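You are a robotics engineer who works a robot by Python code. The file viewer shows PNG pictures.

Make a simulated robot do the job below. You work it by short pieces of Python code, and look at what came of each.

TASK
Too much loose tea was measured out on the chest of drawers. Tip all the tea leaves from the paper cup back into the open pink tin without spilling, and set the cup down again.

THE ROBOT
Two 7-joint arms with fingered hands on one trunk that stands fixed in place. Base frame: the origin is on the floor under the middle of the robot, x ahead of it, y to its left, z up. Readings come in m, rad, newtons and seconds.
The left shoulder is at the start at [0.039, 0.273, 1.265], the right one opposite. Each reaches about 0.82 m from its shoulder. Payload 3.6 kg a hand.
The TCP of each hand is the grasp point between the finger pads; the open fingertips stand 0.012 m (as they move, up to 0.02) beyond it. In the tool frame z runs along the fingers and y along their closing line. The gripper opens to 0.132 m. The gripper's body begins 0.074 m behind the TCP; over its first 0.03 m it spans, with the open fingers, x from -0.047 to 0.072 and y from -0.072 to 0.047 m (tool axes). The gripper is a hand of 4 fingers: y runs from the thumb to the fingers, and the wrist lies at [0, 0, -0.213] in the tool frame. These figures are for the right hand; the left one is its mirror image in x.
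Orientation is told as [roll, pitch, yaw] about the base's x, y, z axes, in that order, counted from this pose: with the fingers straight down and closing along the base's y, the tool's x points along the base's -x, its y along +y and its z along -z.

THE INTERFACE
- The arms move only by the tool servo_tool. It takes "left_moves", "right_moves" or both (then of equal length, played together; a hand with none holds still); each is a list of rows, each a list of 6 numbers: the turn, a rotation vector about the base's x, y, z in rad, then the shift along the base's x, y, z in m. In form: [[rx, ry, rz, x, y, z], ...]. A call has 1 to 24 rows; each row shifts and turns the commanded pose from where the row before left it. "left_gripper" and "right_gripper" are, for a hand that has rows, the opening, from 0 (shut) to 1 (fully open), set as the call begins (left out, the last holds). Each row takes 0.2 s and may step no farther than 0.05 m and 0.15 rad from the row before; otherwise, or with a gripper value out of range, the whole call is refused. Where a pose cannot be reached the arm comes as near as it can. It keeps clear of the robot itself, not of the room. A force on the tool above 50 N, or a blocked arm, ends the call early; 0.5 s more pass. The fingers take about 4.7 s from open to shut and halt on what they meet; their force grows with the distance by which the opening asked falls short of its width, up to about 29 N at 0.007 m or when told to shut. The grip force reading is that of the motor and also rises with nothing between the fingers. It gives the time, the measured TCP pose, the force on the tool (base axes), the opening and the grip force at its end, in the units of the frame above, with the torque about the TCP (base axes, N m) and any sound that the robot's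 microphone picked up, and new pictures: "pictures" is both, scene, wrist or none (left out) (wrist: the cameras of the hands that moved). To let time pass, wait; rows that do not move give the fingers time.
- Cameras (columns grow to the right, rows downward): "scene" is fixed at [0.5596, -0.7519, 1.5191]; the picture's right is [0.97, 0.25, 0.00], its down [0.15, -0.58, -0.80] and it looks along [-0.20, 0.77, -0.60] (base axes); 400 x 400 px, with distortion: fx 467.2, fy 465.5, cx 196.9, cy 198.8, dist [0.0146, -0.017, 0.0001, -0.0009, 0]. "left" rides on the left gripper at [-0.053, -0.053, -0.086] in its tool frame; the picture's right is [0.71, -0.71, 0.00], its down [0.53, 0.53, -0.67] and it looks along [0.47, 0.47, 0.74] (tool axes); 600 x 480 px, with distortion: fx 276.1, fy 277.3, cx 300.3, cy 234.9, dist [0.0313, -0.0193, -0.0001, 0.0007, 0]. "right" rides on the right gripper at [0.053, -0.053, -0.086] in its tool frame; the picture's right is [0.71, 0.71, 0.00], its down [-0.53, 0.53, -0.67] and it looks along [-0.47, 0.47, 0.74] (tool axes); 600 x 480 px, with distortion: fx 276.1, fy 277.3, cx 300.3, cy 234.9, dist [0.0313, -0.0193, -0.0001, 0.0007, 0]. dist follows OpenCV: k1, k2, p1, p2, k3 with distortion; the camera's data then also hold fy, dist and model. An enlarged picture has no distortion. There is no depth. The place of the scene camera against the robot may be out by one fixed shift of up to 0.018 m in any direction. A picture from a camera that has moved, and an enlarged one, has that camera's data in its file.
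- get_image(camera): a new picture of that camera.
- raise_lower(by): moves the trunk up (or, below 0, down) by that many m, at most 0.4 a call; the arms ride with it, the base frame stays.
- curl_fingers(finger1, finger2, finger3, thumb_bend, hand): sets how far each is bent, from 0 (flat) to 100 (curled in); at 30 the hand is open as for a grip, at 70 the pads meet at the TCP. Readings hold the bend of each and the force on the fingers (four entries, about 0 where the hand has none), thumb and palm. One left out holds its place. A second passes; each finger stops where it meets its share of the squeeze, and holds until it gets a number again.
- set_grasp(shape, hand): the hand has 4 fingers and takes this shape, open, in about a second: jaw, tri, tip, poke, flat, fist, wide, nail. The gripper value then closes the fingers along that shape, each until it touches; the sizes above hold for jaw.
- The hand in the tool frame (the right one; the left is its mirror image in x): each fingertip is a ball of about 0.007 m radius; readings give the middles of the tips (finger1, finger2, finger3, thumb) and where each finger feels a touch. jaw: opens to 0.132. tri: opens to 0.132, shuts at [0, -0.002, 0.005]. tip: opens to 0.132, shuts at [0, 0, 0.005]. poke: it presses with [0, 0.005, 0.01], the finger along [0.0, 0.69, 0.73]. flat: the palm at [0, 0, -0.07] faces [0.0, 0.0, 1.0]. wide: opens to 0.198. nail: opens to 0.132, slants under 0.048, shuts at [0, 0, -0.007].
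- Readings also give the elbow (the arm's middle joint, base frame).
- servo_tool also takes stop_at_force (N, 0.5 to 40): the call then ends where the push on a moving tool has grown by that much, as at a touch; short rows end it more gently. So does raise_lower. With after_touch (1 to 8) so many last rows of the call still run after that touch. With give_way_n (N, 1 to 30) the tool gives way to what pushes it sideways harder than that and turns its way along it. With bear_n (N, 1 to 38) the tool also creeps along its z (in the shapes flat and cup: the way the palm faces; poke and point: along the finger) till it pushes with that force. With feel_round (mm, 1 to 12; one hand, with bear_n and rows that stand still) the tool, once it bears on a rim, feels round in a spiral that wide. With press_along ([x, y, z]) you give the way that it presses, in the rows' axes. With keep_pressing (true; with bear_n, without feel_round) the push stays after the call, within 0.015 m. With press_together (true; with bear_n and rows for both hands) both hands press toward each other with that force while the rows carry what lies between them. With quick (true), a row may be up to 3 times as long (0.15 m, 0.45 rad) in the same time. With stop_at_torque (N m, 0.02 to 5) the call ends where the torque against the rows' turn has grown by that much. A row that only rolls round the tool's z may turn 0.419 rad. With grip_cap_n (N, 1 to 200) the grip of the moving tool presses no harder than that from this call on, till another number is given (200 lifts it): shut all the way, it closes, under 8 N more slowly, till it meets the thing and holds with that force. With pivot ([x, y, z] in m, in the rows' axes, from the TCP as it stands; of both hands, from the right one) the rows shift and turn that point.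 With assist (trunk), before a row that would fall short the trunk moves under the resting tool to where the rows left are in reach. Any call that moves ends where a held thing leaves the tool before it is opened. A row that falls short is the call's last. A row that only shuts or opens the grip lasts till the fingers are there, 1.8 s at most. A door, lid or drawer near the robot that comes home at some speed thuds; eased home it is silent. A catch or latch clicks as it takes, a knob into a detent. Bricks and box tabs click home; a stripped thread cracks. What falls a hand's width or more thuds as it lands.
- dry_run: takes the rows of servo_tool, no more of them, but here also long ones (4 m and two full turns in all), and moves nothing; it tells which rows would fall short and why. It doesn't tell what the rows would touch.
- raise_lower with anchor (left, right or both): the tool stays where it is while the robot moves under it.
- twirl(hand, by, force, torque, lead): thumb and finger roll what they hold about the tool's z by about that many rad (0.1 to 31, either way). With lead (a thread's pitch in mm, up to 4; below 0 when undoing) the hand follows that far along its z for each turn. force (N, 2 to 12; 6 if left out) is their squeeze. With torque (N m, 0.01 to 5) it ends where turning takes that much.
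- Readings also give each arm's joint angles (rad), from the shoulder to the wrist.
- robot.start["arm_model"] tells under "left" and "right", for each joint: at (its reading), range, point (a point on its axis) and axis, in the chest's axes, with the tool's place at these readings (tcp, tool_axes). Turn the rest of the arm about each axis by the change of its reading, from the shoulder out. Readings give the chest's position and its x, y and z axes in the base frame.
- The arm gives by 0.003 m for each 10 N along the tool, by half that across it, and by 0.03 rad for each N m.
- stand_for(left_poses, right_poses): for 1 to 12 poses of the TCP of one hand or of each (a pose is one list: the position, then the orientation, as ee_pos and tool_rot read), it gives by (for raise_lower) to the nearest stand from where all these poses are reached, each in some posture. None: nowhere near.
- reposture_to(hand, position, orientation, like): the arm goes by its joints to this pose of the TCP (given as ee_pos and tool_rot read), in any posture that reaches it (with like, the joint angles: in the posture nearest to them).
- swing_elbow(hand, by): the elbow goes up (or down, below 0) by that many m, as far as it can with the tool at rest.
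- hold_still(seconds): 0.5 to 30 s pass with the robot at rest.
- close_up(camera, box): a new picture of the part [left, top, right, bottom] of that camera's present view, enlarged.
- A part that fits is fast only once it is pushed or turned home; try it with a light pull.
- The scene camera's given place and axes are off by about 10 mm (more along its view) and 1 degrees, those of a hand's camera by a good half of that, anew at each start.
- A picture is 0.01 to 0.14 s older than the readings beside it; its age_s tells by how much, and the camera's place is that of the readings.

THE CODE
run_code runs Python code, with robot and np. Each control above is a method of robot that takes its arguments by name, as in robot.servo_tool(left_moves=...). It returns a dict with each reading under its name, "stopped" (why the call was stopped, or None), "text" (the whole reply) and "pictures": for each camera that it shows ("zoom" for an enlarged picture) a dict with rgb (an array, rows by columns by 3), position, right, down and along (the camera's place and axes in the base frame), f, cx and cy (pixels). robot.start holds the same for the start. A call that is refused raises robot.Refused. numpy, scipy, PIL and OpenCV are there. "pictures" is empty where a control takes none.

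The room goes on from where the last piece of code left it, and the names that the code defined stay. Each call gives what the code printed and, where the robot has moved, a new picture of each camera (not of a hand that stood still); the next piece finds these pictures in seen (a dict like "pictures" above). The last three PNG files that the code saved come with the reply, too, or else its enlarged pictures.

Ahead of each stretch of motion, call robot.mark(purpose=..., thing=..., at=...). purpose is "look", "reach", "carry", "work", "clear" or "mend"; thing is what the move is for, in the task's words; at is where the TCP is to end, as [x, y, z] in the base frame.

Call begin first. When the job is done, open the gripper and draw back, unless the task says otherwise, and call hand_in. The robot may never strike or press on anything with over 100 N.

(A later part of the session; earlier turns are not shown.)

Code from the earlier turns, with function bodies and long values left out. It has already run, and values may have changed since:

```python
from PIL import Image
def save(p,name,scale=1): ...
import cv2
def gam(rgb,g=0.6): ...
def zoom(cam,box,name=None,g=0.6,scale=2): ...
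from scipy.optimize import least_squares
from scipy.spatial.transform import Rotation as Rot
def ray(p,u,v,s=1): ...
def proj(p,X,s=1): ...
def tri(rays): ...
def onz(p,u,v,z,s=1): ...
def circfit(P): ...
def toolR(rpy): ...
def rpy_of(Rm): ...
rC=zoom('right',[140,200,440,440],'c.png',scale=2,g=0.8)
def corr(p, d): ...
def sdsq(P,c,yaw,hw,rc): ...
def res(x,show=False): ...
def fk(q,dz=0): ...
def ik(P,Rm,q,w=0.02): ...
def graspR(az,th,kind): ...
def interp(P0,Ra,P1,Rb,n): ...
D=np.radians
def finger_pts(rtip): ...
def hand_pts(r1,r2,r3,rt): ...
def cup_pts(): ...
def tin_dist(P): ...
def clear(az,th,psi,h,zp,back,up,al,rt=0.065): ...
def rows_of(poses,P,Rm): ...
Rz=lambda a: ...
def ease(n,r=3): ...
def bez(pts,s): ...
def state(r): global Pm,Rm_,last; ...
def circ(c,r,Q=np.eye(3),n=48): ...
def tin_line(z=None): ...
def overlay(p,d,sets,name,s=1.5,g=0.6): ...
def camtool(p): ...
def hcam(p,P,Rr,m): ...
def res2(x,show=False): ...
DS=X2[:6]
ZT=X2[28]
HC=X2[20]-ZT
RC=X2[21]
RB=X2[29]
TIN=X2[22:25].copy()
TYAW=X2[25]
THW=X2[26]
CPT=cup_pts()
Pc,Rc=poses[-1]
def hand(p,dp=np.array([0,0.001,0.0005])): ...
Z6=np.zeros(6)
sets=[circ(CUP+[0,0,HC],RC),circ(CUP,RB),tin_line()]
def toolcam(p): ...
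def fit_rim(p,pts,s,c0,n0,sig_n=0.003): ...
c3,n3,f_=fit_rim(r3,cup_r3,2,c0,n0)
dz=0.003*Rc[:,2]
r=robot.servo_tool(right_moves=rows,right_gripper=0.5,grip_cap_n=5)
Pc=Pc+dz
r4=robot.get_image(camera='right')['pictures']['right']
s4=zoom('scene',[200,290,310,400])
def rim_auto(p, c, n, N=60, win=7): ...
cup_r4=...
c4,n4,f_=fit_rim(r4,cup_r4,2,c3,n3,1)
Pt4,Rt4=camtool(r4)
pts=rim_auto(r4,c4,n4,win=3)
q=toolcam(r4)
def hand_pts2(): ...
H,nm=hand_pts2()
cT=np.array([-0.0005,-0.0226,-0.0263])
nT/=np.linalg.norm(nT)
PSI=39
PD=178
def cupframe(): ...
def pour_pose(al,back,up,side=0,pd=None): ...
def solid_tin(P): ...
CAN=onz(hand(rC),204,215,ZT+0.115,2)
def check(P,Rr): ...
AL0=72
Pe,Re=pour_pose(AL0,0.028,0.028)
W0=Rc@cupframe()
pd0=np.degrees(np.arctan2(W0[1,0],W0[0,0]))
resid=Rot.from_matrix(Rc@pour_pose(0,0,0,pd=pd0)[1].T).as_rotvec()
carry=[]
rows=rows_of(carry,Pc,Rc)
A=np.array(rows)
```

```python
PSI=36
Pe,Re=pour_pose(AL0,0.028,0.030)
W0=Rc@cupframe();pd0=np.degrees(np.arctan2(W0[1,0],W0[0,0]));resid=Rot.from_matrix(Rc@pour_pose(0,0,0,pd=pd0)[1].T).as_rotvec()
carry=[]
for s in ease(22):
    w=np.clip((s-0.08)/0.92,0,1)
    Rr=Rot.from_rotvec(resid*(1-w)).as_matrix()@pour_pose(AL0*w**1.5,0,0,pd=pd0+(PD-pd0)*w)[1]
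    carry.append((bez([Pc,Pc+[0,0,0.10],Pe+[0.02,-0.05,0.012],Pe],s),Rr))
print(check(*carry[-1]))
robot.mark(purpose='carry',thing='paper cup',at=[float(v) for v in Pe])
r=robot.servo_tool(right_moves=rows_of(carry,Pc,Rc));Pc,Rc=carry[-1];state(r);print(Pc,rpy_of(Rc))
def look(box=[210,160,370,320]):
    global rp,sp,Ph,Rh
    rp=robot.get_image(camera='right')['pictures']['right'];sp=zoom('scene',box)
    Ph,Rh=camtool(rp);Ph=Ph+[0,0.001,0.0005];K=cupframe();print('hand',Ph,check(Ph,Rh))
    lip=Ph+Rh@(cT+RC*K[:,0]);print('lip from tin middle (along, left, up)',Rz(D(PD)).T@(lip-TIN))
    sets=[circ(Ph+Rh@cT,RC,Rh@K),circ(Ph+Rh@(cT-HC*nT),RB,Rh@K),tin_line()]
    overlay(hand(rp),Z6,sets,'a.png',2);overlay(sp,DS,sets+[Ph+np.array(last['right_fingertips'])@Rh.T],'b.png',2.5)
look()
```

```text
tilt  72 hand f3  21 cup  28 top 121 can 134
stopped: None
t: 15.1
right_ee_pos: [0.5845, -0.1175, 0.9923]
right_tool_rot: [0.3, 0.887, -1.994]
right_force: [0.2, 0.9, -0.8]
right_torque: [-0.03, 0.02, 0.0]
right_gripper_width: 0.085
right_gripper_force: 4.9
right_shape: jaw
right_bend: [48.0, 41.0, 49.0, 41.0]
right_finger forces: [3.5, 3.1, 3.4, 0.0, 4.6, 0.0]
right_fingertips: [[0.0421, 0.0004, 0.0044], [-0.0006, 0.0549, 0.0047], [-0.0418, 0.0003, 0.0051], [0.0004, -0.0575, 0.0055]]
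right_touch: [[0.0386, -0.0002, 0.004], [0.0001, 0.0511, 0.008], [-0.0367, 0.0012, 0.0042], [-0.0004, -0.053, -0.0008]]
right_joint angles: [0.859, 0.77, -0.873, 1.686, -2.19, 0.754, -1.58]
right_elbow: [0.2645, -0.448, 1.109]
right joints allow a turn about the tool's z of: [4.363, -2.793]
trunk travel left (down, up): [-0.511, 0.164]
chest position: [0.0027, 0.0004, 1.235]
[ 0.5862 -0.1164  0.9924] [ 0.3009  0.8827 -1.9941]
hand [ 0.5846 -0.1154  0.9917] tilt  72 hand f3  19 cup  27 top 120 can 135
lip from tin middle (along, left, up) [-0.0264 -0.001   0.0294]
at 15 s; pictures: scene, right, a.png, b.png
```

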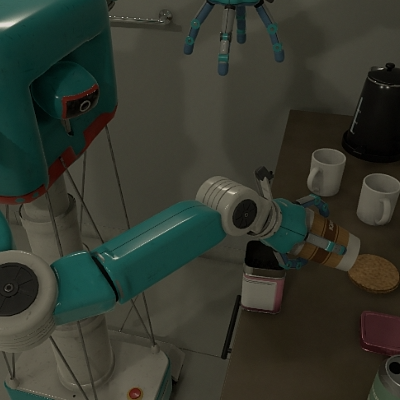

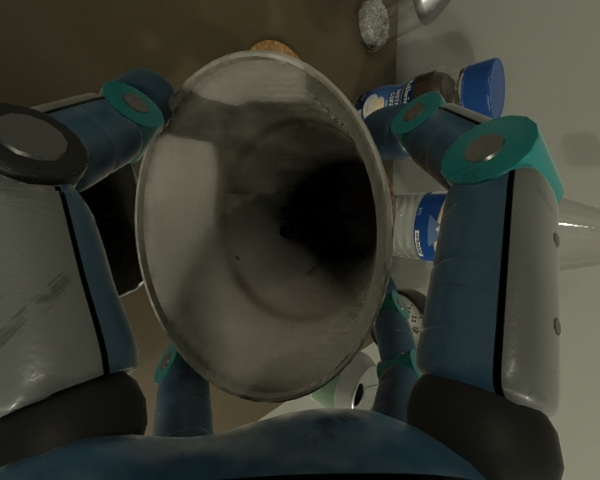

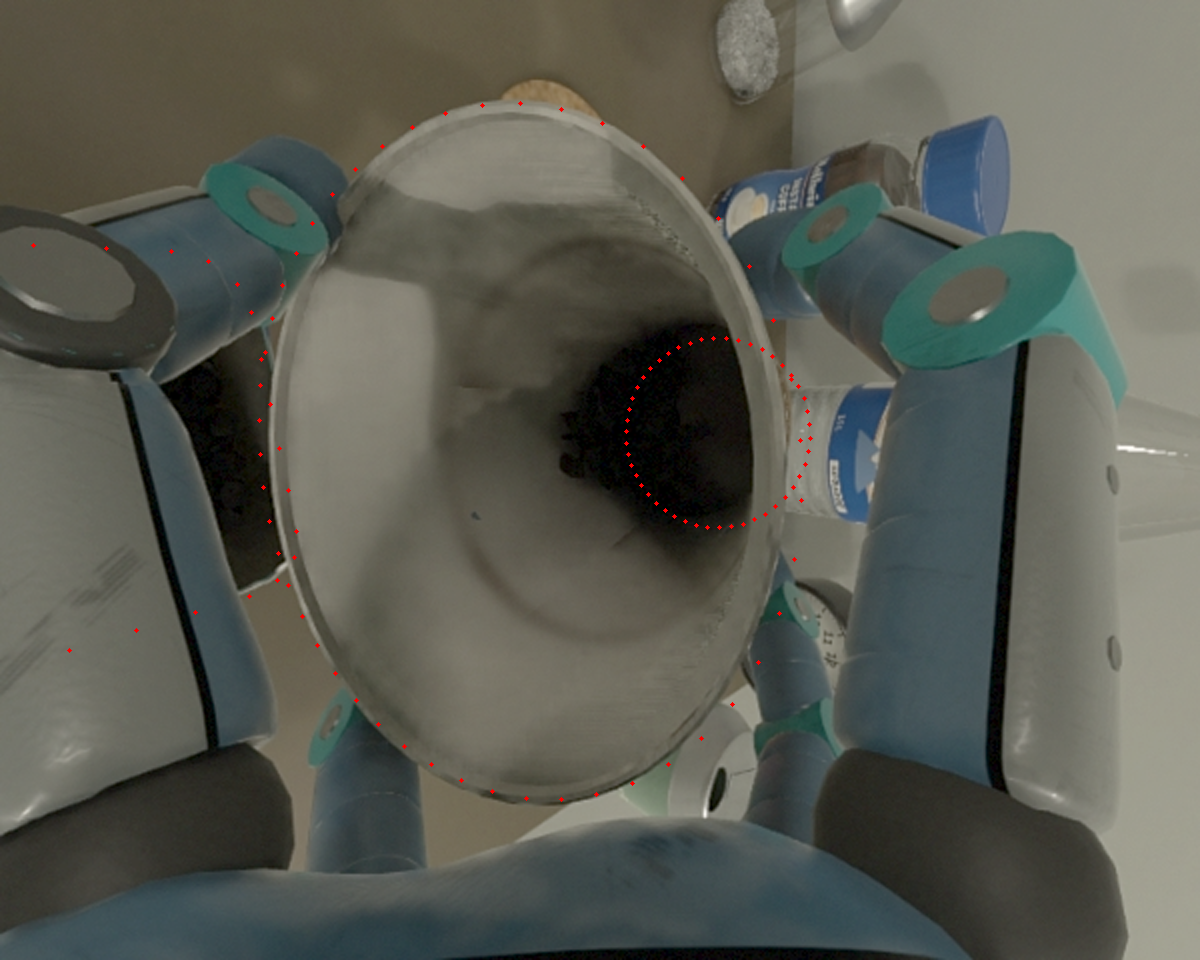

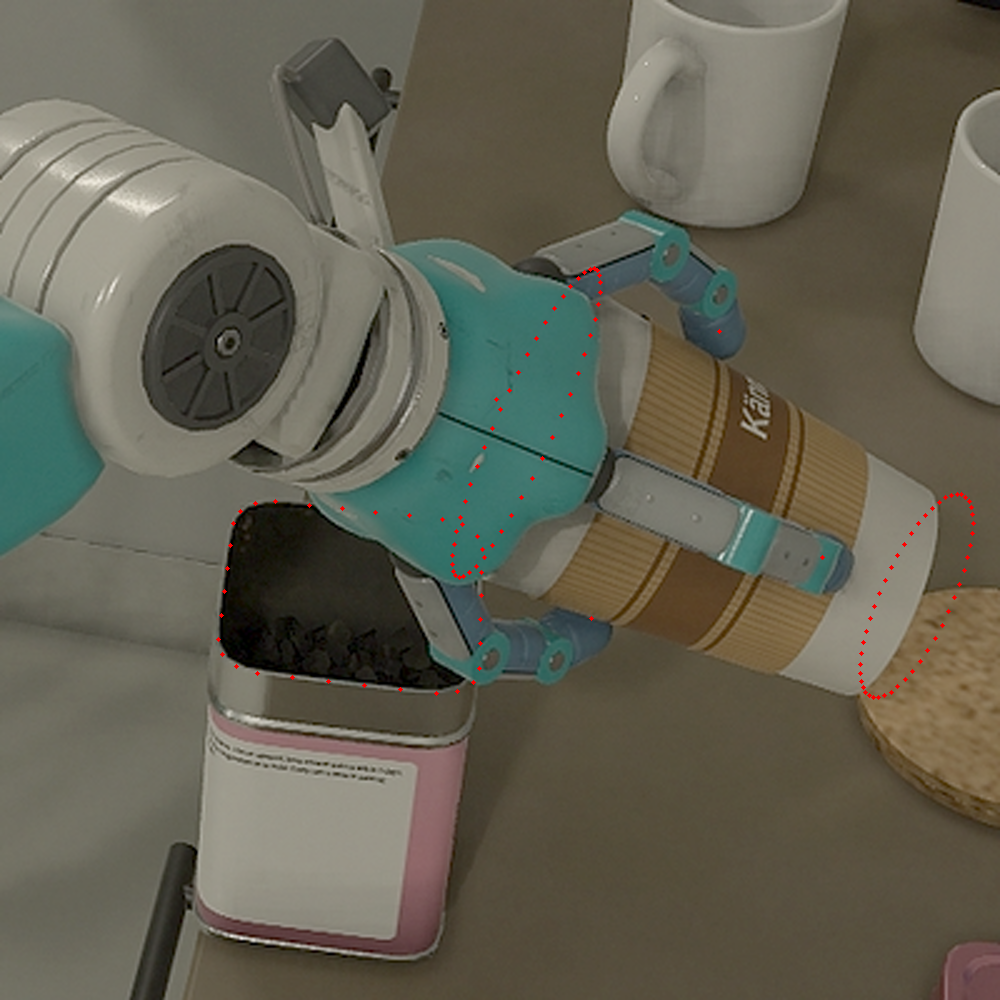

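```python
def fit_cup(pts,base_pts,s_b,c0,n0):
    q=toolcam(rp);rays=[ray(q,u,v) for u,v in pts];qs=corr(sp,DS)
    e1=np.cross(n0,[1,0,0]);e1/=np.linalg.norm(e1);e2=np.cross(n0,e1)
    def nn(x): n=n0+x[3]*e1+x[4]*e2;return n/np.linalg.norm(n)
    def f(x):
        n=nn(x);a=[(np.linalg.norm(o+d*((x[:3]-o)@n)/(d@n)-x[:3])-RC)/0.0005 for o,d in rays]
        Q=Rot.align_vectors([Rh@n],[[0,0,1]])[0].as_matrix();uv=proj(qs,circ(Ph+Rh@(x[:3]-(HC+x[5])*n),RB,Q,360),s_b).astype(np.float32)
        b=[np.sqrt(((uv-np.array(p))**2).sum(1).min()+1)/3 for p in base_pts]
        return np.r_[a,b,x[5]/0.002]
    so=least_squares(f,np.r_[c0,0,0,0],x_scale=0.001,loss='soft_l1',diff_step=None,jac=lambda x:np.array([(f(x+1e-5*e)-f(x-1e-5*e))/2e-5 for e in np.eye(6)]).T);return so.x[:3],nn(so.x),so.x[5],np.round(so.fun,1)
pts=rim_auto(rp,cT,nT,win=10);c5,n5,_=fit_rim(rp,[(270,450),(280,340),(310,270),(400,145),(520,100),(620,130),(700,210),(760,320),(787,440),(778,560),(735,680),(660,770),(550,805),(440,775),(350,695),(290,570)],2,cT,nT,1);print(c5,n5)
pts=rim_auto(rp,c5,n5,win=3)
c5,n5,dh,f_=fit_cup(pts,[(937,510),(933,560),(915,620),(890,668),(860,694)],2.5,c5,n5);print(c5,n5,dh,f_)
cT,nT=c5,n5
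look()
z=zoom('right',[60,130,260,330]);overlay(hand(z),Z6,[tin_line()],'c.png',1.5,0.5)
```

```text
[-0.0009 -0.0231 -0.0256] [-0.0093 -0.7441 -0.668 ]
[-0.0009 -0.0234 -0.0254] [-0.0046 -0.7418 -0.6706] -0.006489726326105289 [-0.  -0.1  0.1  0.2  0.3 -0.5 -0.3 -0.1  0.4  0.4  0.4 -2.4  0.1  0.4
  0.2  0.5  0.3  0.   0.1 -0.2 -0.4 -0.3 -0.2 -0.4 -0.3 -0.4  0.4  0.4
  0.7  0.1 -0.2 -0.2 -0.1 -0.1  0.5 -0.   0.1 -0.   0.1  0.1  0.1 -0.2
  4.8  2.1  0.5  1.7  2.4 -3.2]
hand [ 0.5847 -0.1157  0.9916] tilt  75 hand f3  19 cup  27 top 123 can 132
lip from tin middle (along, left, up) [-0.0282 -0.0015  0.0277]
at 16 s; pictures: a.png, b.png, c.png
```

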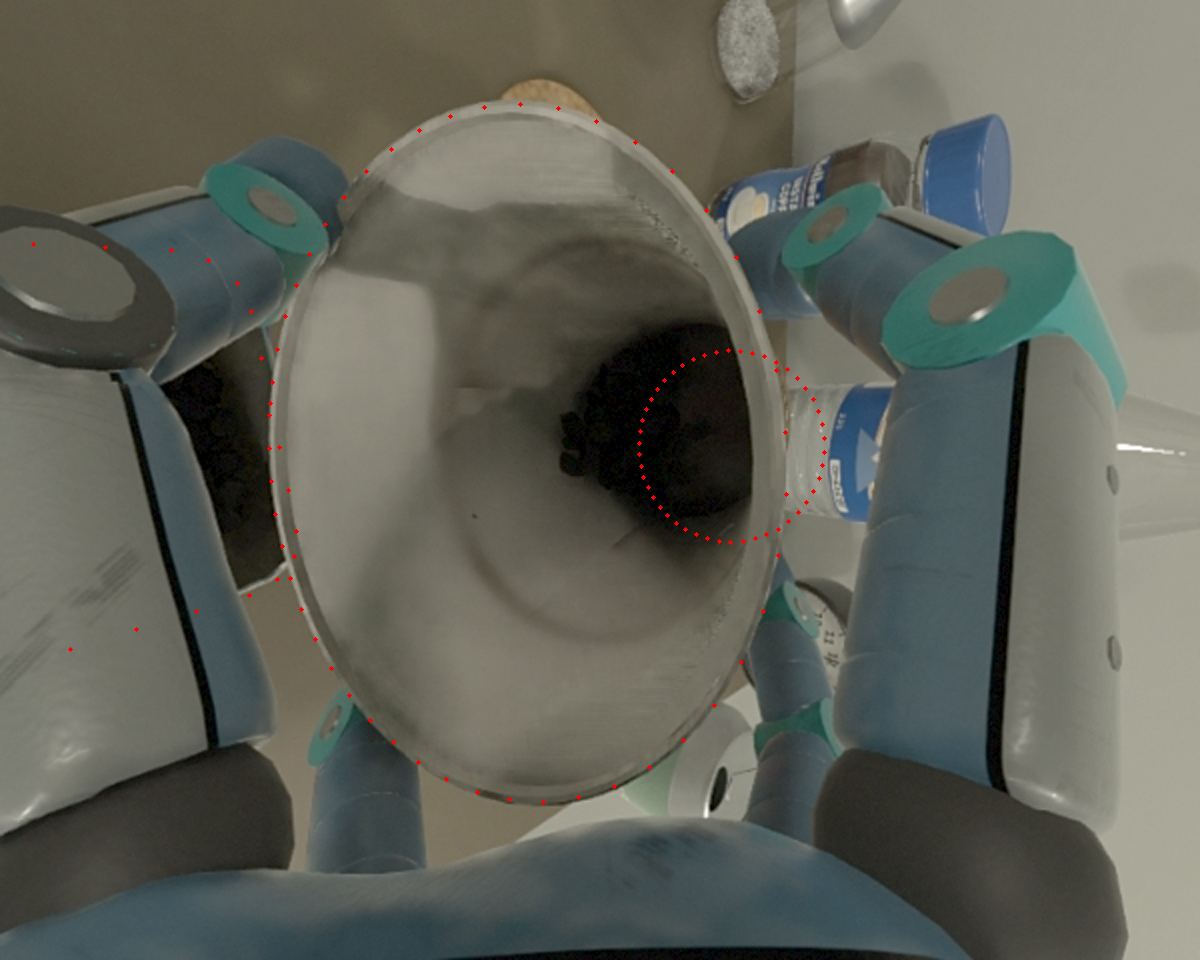

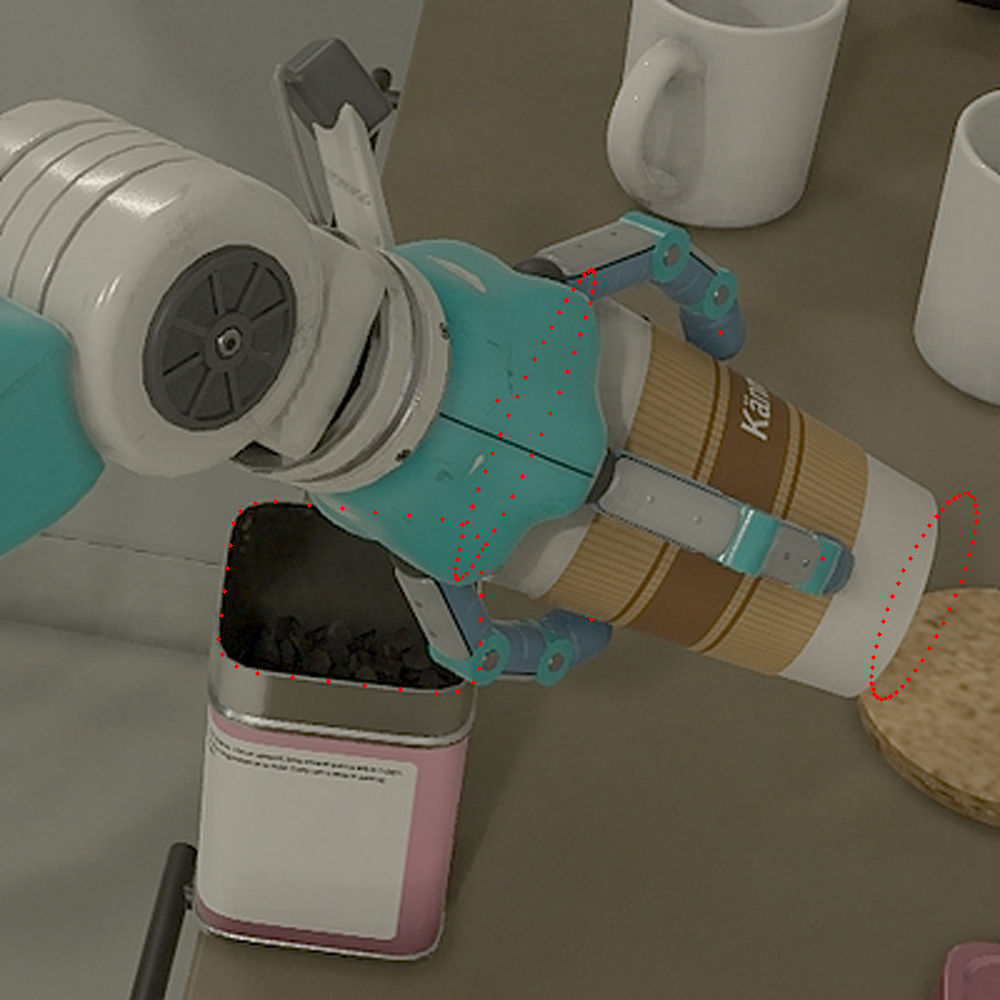

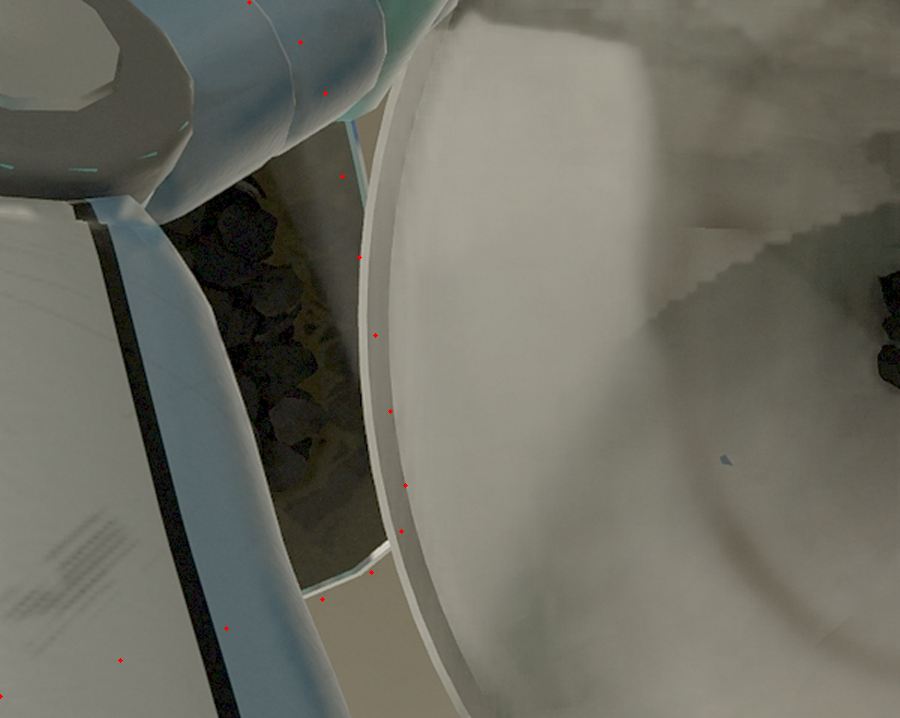

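```python
cT=np.array([-0.0007,-0.023,-0.0258]);nT=np.array([0.003,-0.675,-0.738]);nT/=np.linalg.norm(nT)
K=cupframe();Wc=Rc@K;print('now',check(Ph,Rh),Rot.from_matrix(Wc).as_euler('ZYX',degrees=True))
OFF=Pc-Ph+[0.001,0.001,0];print(OFF)
lipT=cT+RC*K[:,0]
def lip_path(Pe,Re,ss):
    l0=Pc+Rc@lipT;l1=Pe+Re@lipT;rv=Rot.from_matrix(Re@Rc.T).as_rotvec();out=[]
    for s in ss:
        Rr=Rot.from_rotvec(rv*s).as_matrix()@Rc;out.append((l0+(l1-l0)*s-Rr@lipT,Rr))
    return out
PD=180
for al,b,up in ((98,.019,.012),(110,.019,.009),(120,.02,.009),(130,.02,.012),(140,.022,.018)): print(check(*pour_pose(al,b,up)))
Pe,Re=pour_pose(98,0.019,0.013);path=lip_path(Pe+OFF,Re,ease(12,2))
for P,Rr in path[::2]: print(check(P-OFF,Rr))
more=[pour_pose(a,0.02,0.012) for a in (105,112,120,127,135,142)]
print(robot.dry_run(right_moves=rows_of(path+more,Pc,Rc))['text'])
robot.mark(purpose='work',thing='tea leaves from the paper cup into the pink tin',at=[float(v) for v in pour_pose(125,0.02,0.011)[0]])
r=robot.servo_tool(right_moves=rows_of(path,Pc,Rc));Pc,Rc=path[-1];state(r);look()
z=zoom('right',[60,110,400,330]);overlay(hand(z),Z6,[tin_line()],'c.png',2,0.45)
```

```text
now tilt  71 hand f3  19 cup  27 top 118 can 138 [178.0819  71.1577  -1.7645]
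[0.0025 0.0003 0.0008]
tilt  98 hand f3  13 cup  17 top 124 can 156
tilt 110 hand f3  14 cup  18 top 121 can 169
tilt 120 hand th  14 cup  19 top 121 can 181
tilt 130 hand th   8 cup  22 top 124 can 196
tilt 140 hand th   6 cup  25 top 130 can 202
tilt  72 hand f3  19 cup  26 top 119 can 138
tilt  77 hand f3  18 cup  25 top 125 can 140
tilt  82 hand f3  17 cup  23 top 133 can 143
tilt  87 hand f3  16 cup  21 top 131 can 147
tilt  93 hand f3  15 cup  20 top 128 can 152
tilt  97 hand f3  14 cup  18 top 126 can 156
every row is in reach
right fingertips at the last pose, as now bent (base frame): [[0.493, -0.089, 1.022], [0.523, -0.146, 1.045], [0.546, -0.138, 0.98], [0.515, -0.08, 0.955]]
stopped: None
t: 18.5
right_ee_pos: [0.5588, -0.1167, 0.9959]
right_tool_rot: [1.066, 0.925, -1.381]
right_force: [-0.2, 0.5, 0.1]
right_torque: [0.01, -0.02, -0.02]
right_gripper_width: 0.0849
right_gripper_force: 5.1
right_shape: jaw
right_bend: [48.0, 41.0, 49.0, 41.0]
right_finger forces: [3.5, 3.3, 3.1, 0.0, 4.3, 0.1]
right_fingertips: [[0.0421, 0.0004, 0.0044], [-0.0006, 0.0549, 0.0047], [-0.0418, 0.0003, 0.0051], [0.0004, -0.0575, 0.0055]]
right_touch: [[0.038, 0.0005, 0.0035], [0.0001, 0.0501, 0.0077], [-0.0377, 0.0004, 0.0042], [0.0001, -0.0525, -0.0005]]
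right_joint angles: [0.501, 0.644, -0.682, 1.864, -2.833, 0.564, -1.621]
right_elbow: [0.1926, -0.4383, 1.0205]
right joints allow a turn about the tool's z of: [2.443, -1.396]
trunk travel left (down, up): [-0.511, 0.164]
chest position: [0.0025, 0.0004, 1.2353]
hand [ 0.5593 -0.1166  0.9938] tilt  98 hand f3  15 cup  18 top 125 can 155
lip from tin middle (along, left, up) [-0.0197  0.0013  0.0131]
at 19 s; pictures: scene, right, a.png, b.png, c.png
```

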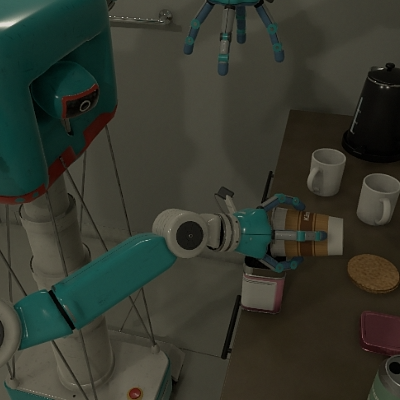

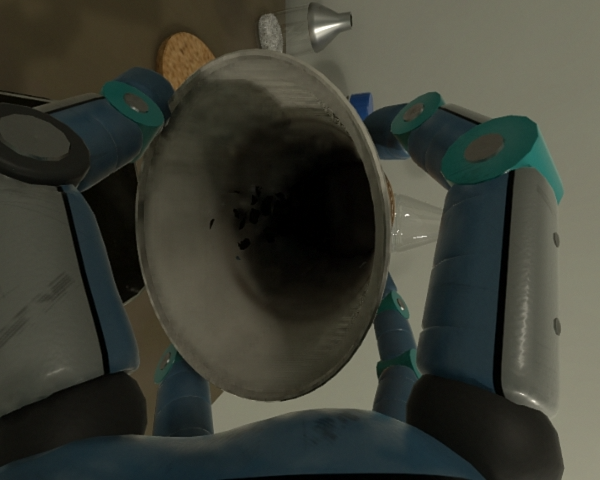

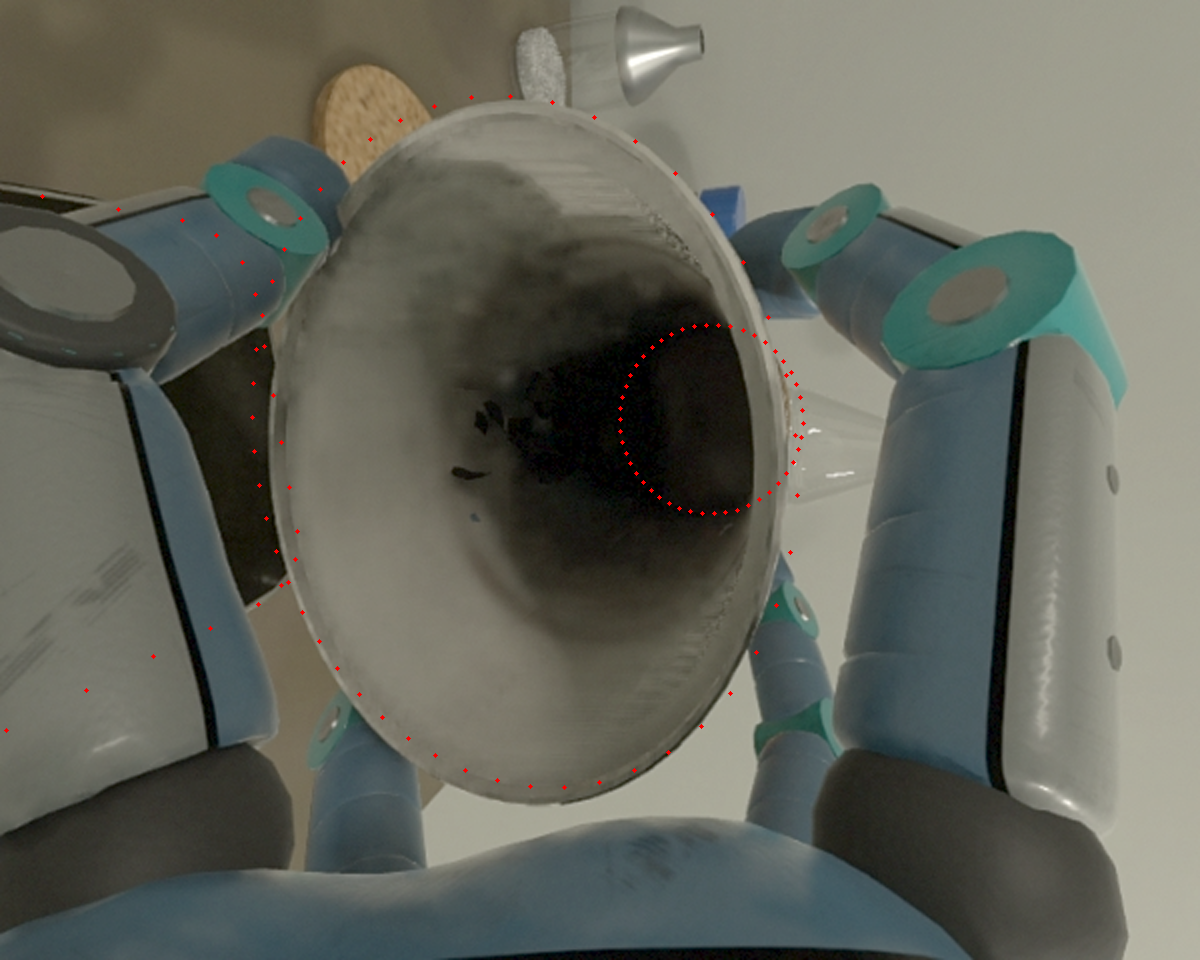

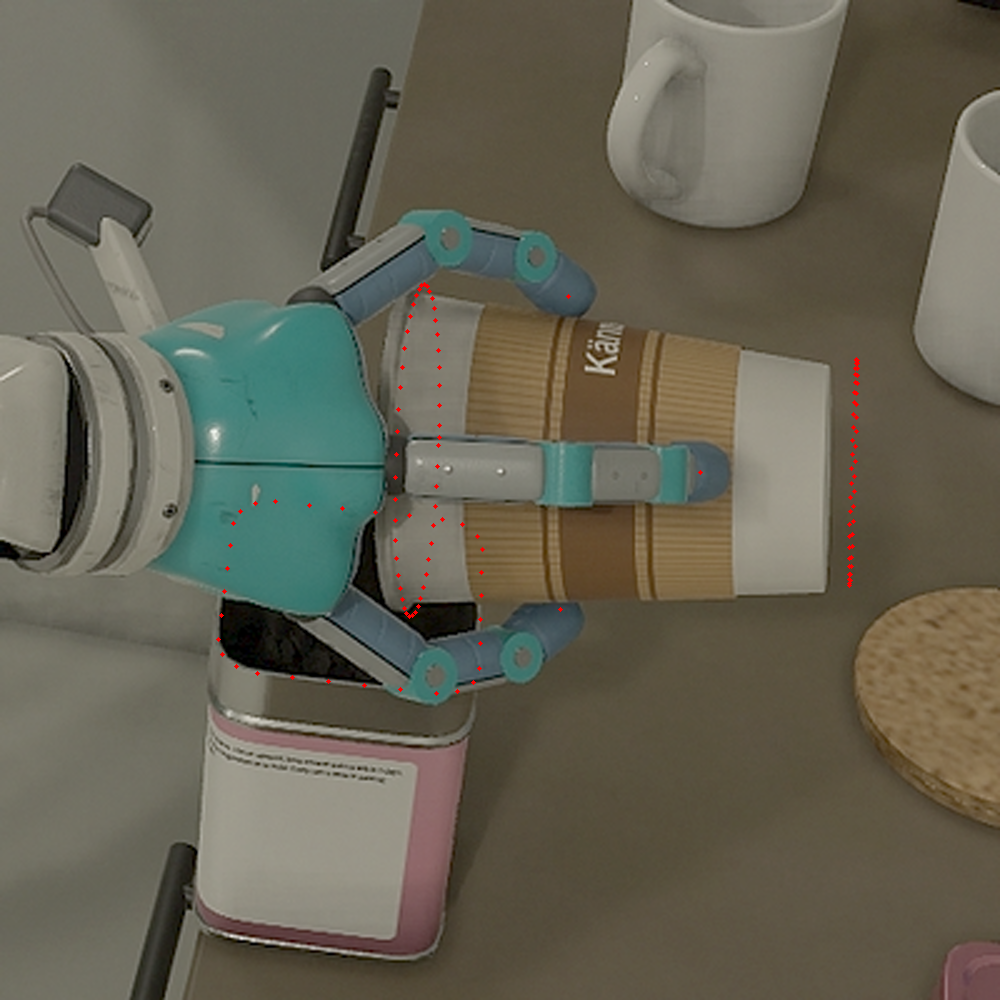

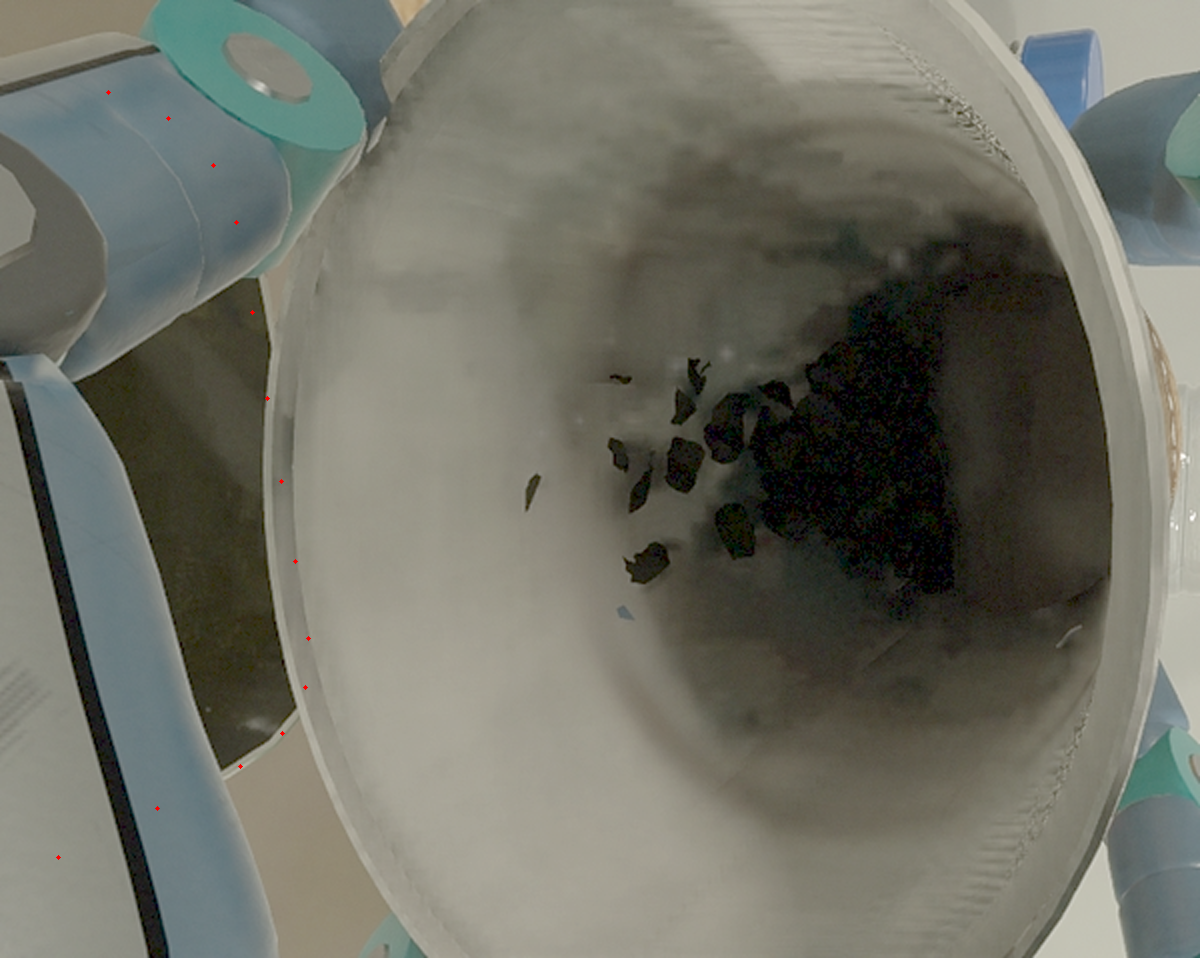

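```python
OFF=Pc-Ph+[0.001,0.001,0];print(OFF)
Pe,Re=pour_pose(116,0.017,0.010);path=lip_path(Pe+OFF,Re,ease(24,1))
r=robot.servo_tool(right_moves=rows_of(path,Pc,Rc));Pc,Rc=path[-1];state(r);look()
z=zoom('right',[60,110,400,330]);overlay(hand(z),Z6,[tin_line()],'c.png',2,0.45)
```

```text
[0.0027 0.0026 0.0007]
stopped: None
t: 24.4
right_ee_pos: [0.5409, -0.1139, 0.9982]
right_tool_rot: [1.526, 0.813, -1.023]
right_force: [-0.7, -0.3, -0.4]
right_torque: [0.0, -0.04, 0.01]
right_gripper_width: 0.0837
right_gripper_force: 5.4
right_shape: jaw
right_bend: [49.0, 41.0, 49.0, 42.0]
right_finger forces: [4.8, 4.3, 4.7, 0.0, 7.2, 0.0]
right_fingertips: [[0.0421, 0.0004, 0.0044], [0.0005, 0.0539, 0.0048], [-0.0418, 0.0003, 0.0051], [-0.0001, -0.0552, 0.0049]]
right_touch: [[0.0377, 0.0, 0.0043], [0.0003, 0.05, 0.0085], [-0.0381, -0.0001, 0.0043], [0.0004, -0.052, -0.0016]]
right_joint angles: [0.209, 0.328, -0.405, 1.838, -2.639, 0.326, -2.429]
right_elbow: [0.112, -0.3691, 0.9475]
right joints allow a turn about the tool's z of: [1.745, -0.873]
trunk travel left (down, up): [-0.511, 0.164]
chest position: [0.0027, -0.0003, 1.2348]
hand [ 0.5415 -0.1139  0.9973] tilt 116 hand th  16 cup  20 top 122 can 178
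lip from tin middle (along, left, up) [-0.0187 -0.0015  0.0104]
at 25 s; pictures: scene, right, a.png, b.png, c.png
```

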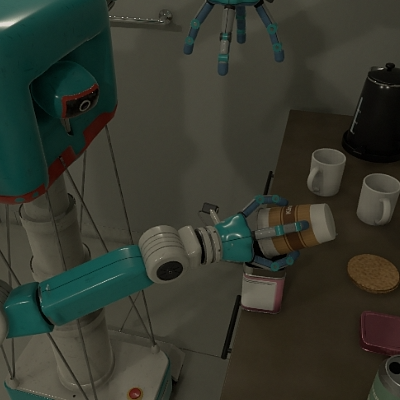

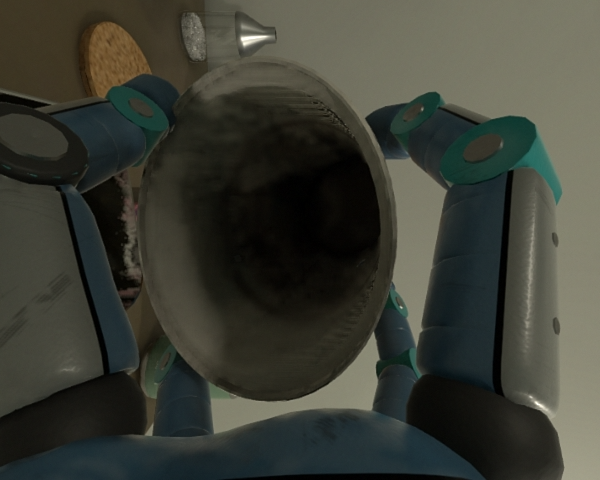

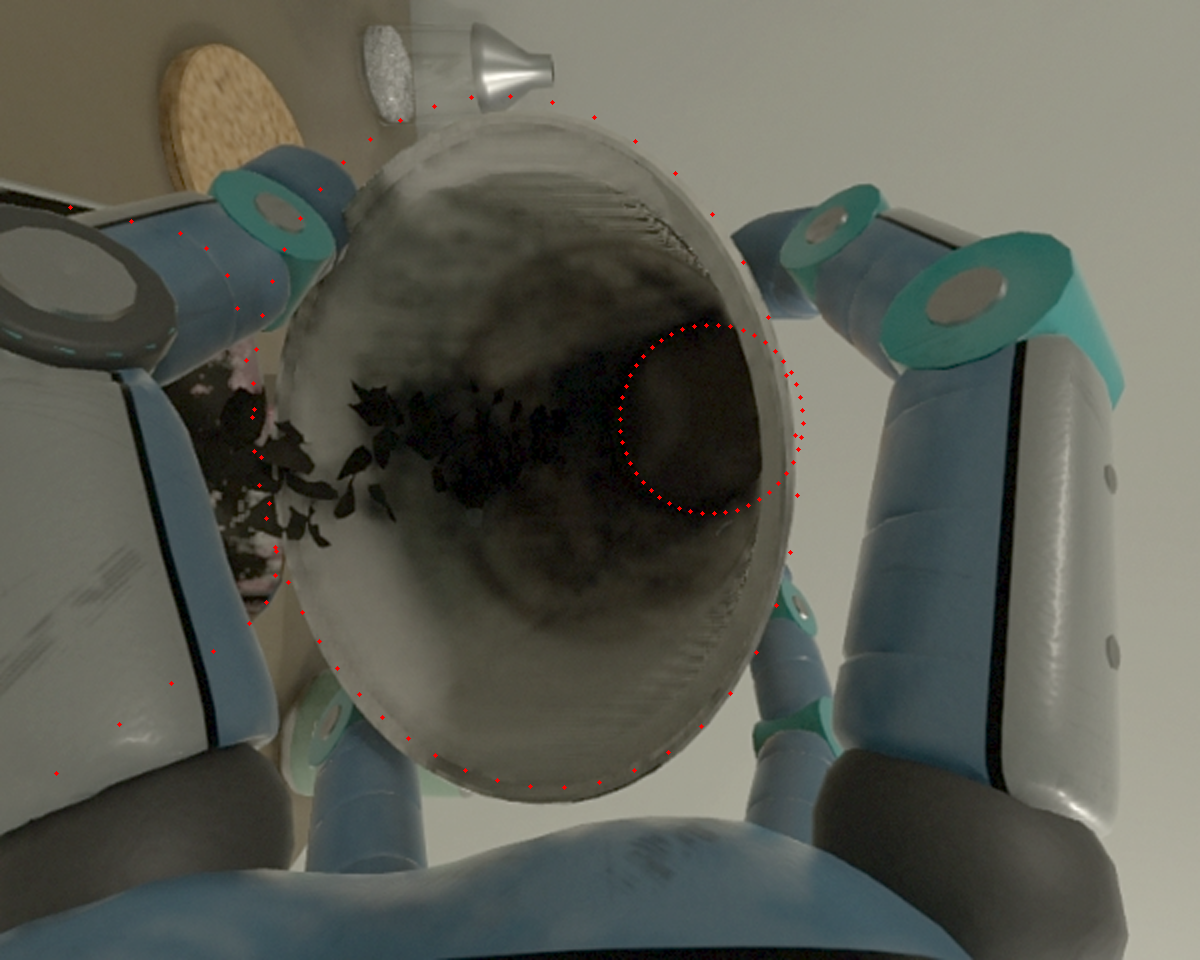

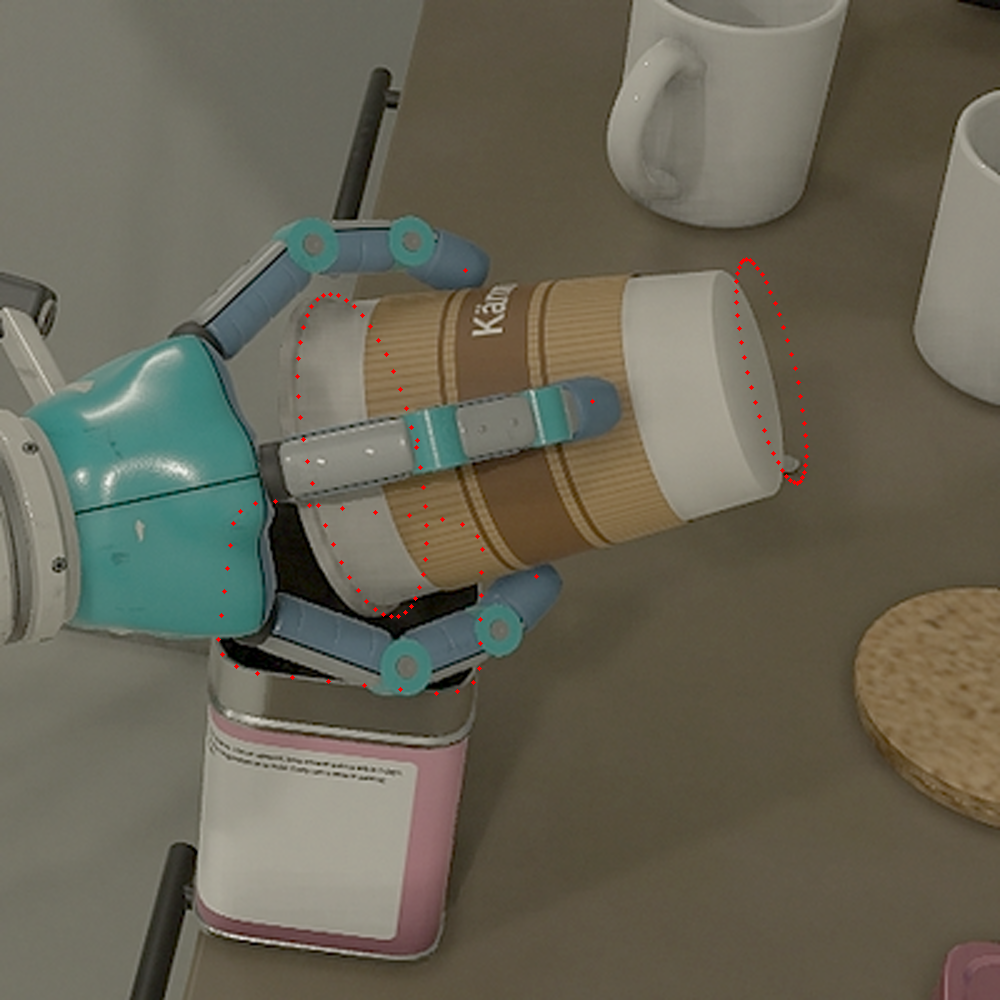

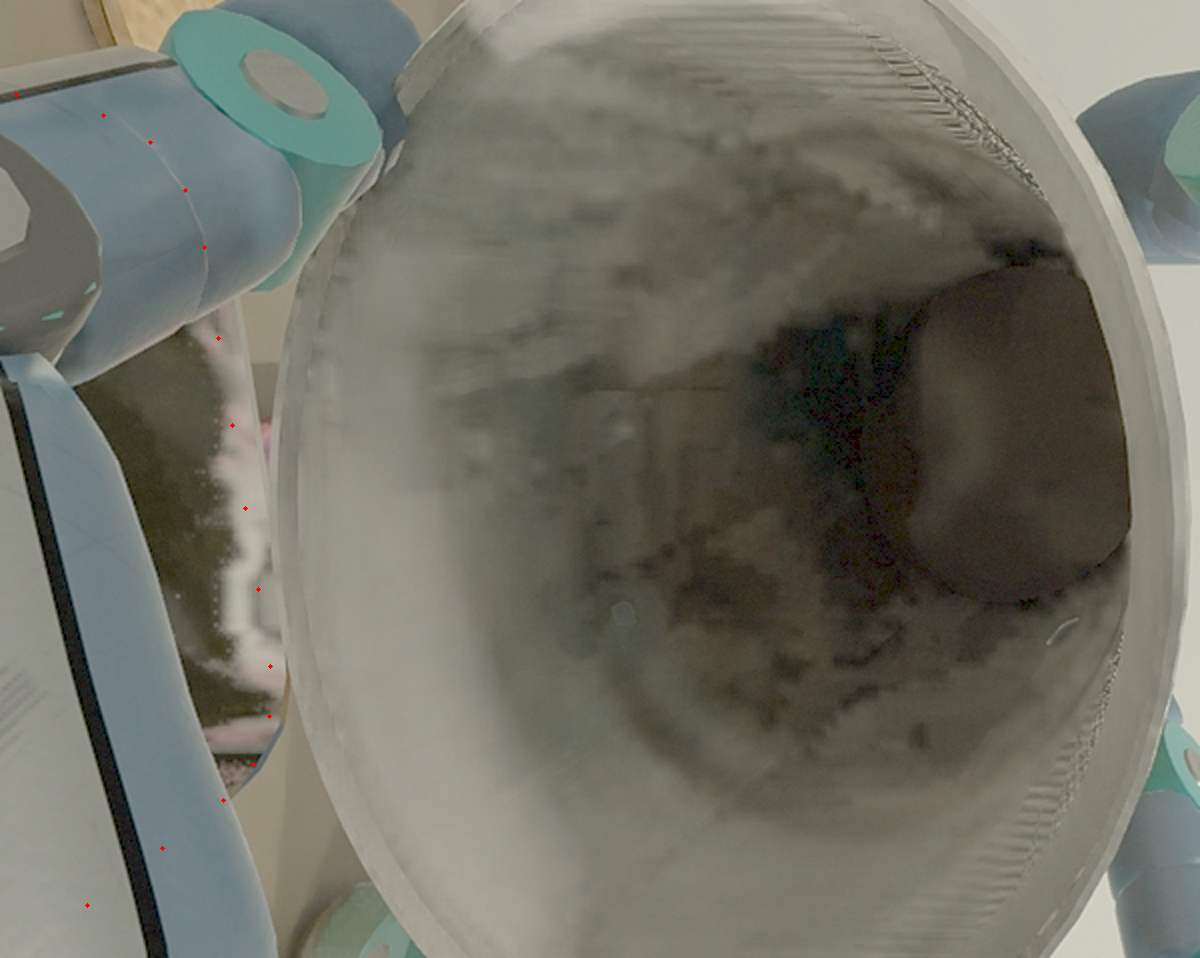

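```python
def avgzoom(cam,box,name,n=4,g=0.5,s=1.5,pc=99.5):
    a=np.mean([robot.close_up(camera=cam,box=box)['pictures']['zoom']['rgb'].astype(float) for _ in range(n)],0)
    a=np.clip(a/np.percentile(a,pc),0,1)**g*255
    Image.fromarray(cv2.resize(a.astype(np.uint8),None,fx=s,fy=s,interpolation=cv2.INTER_CUBIC)).save(name)
avgzoom('right',[260,155,385,265],'a.png',pc=85)
avgzoom('right',[120,50,420,410],'b.png',s=2)
avgzoom('scene',[200,200,400,400],'c.png',n=1,s=2.5)
```

```text
at 25 s; pictures: a.png, b.png, c.png
```

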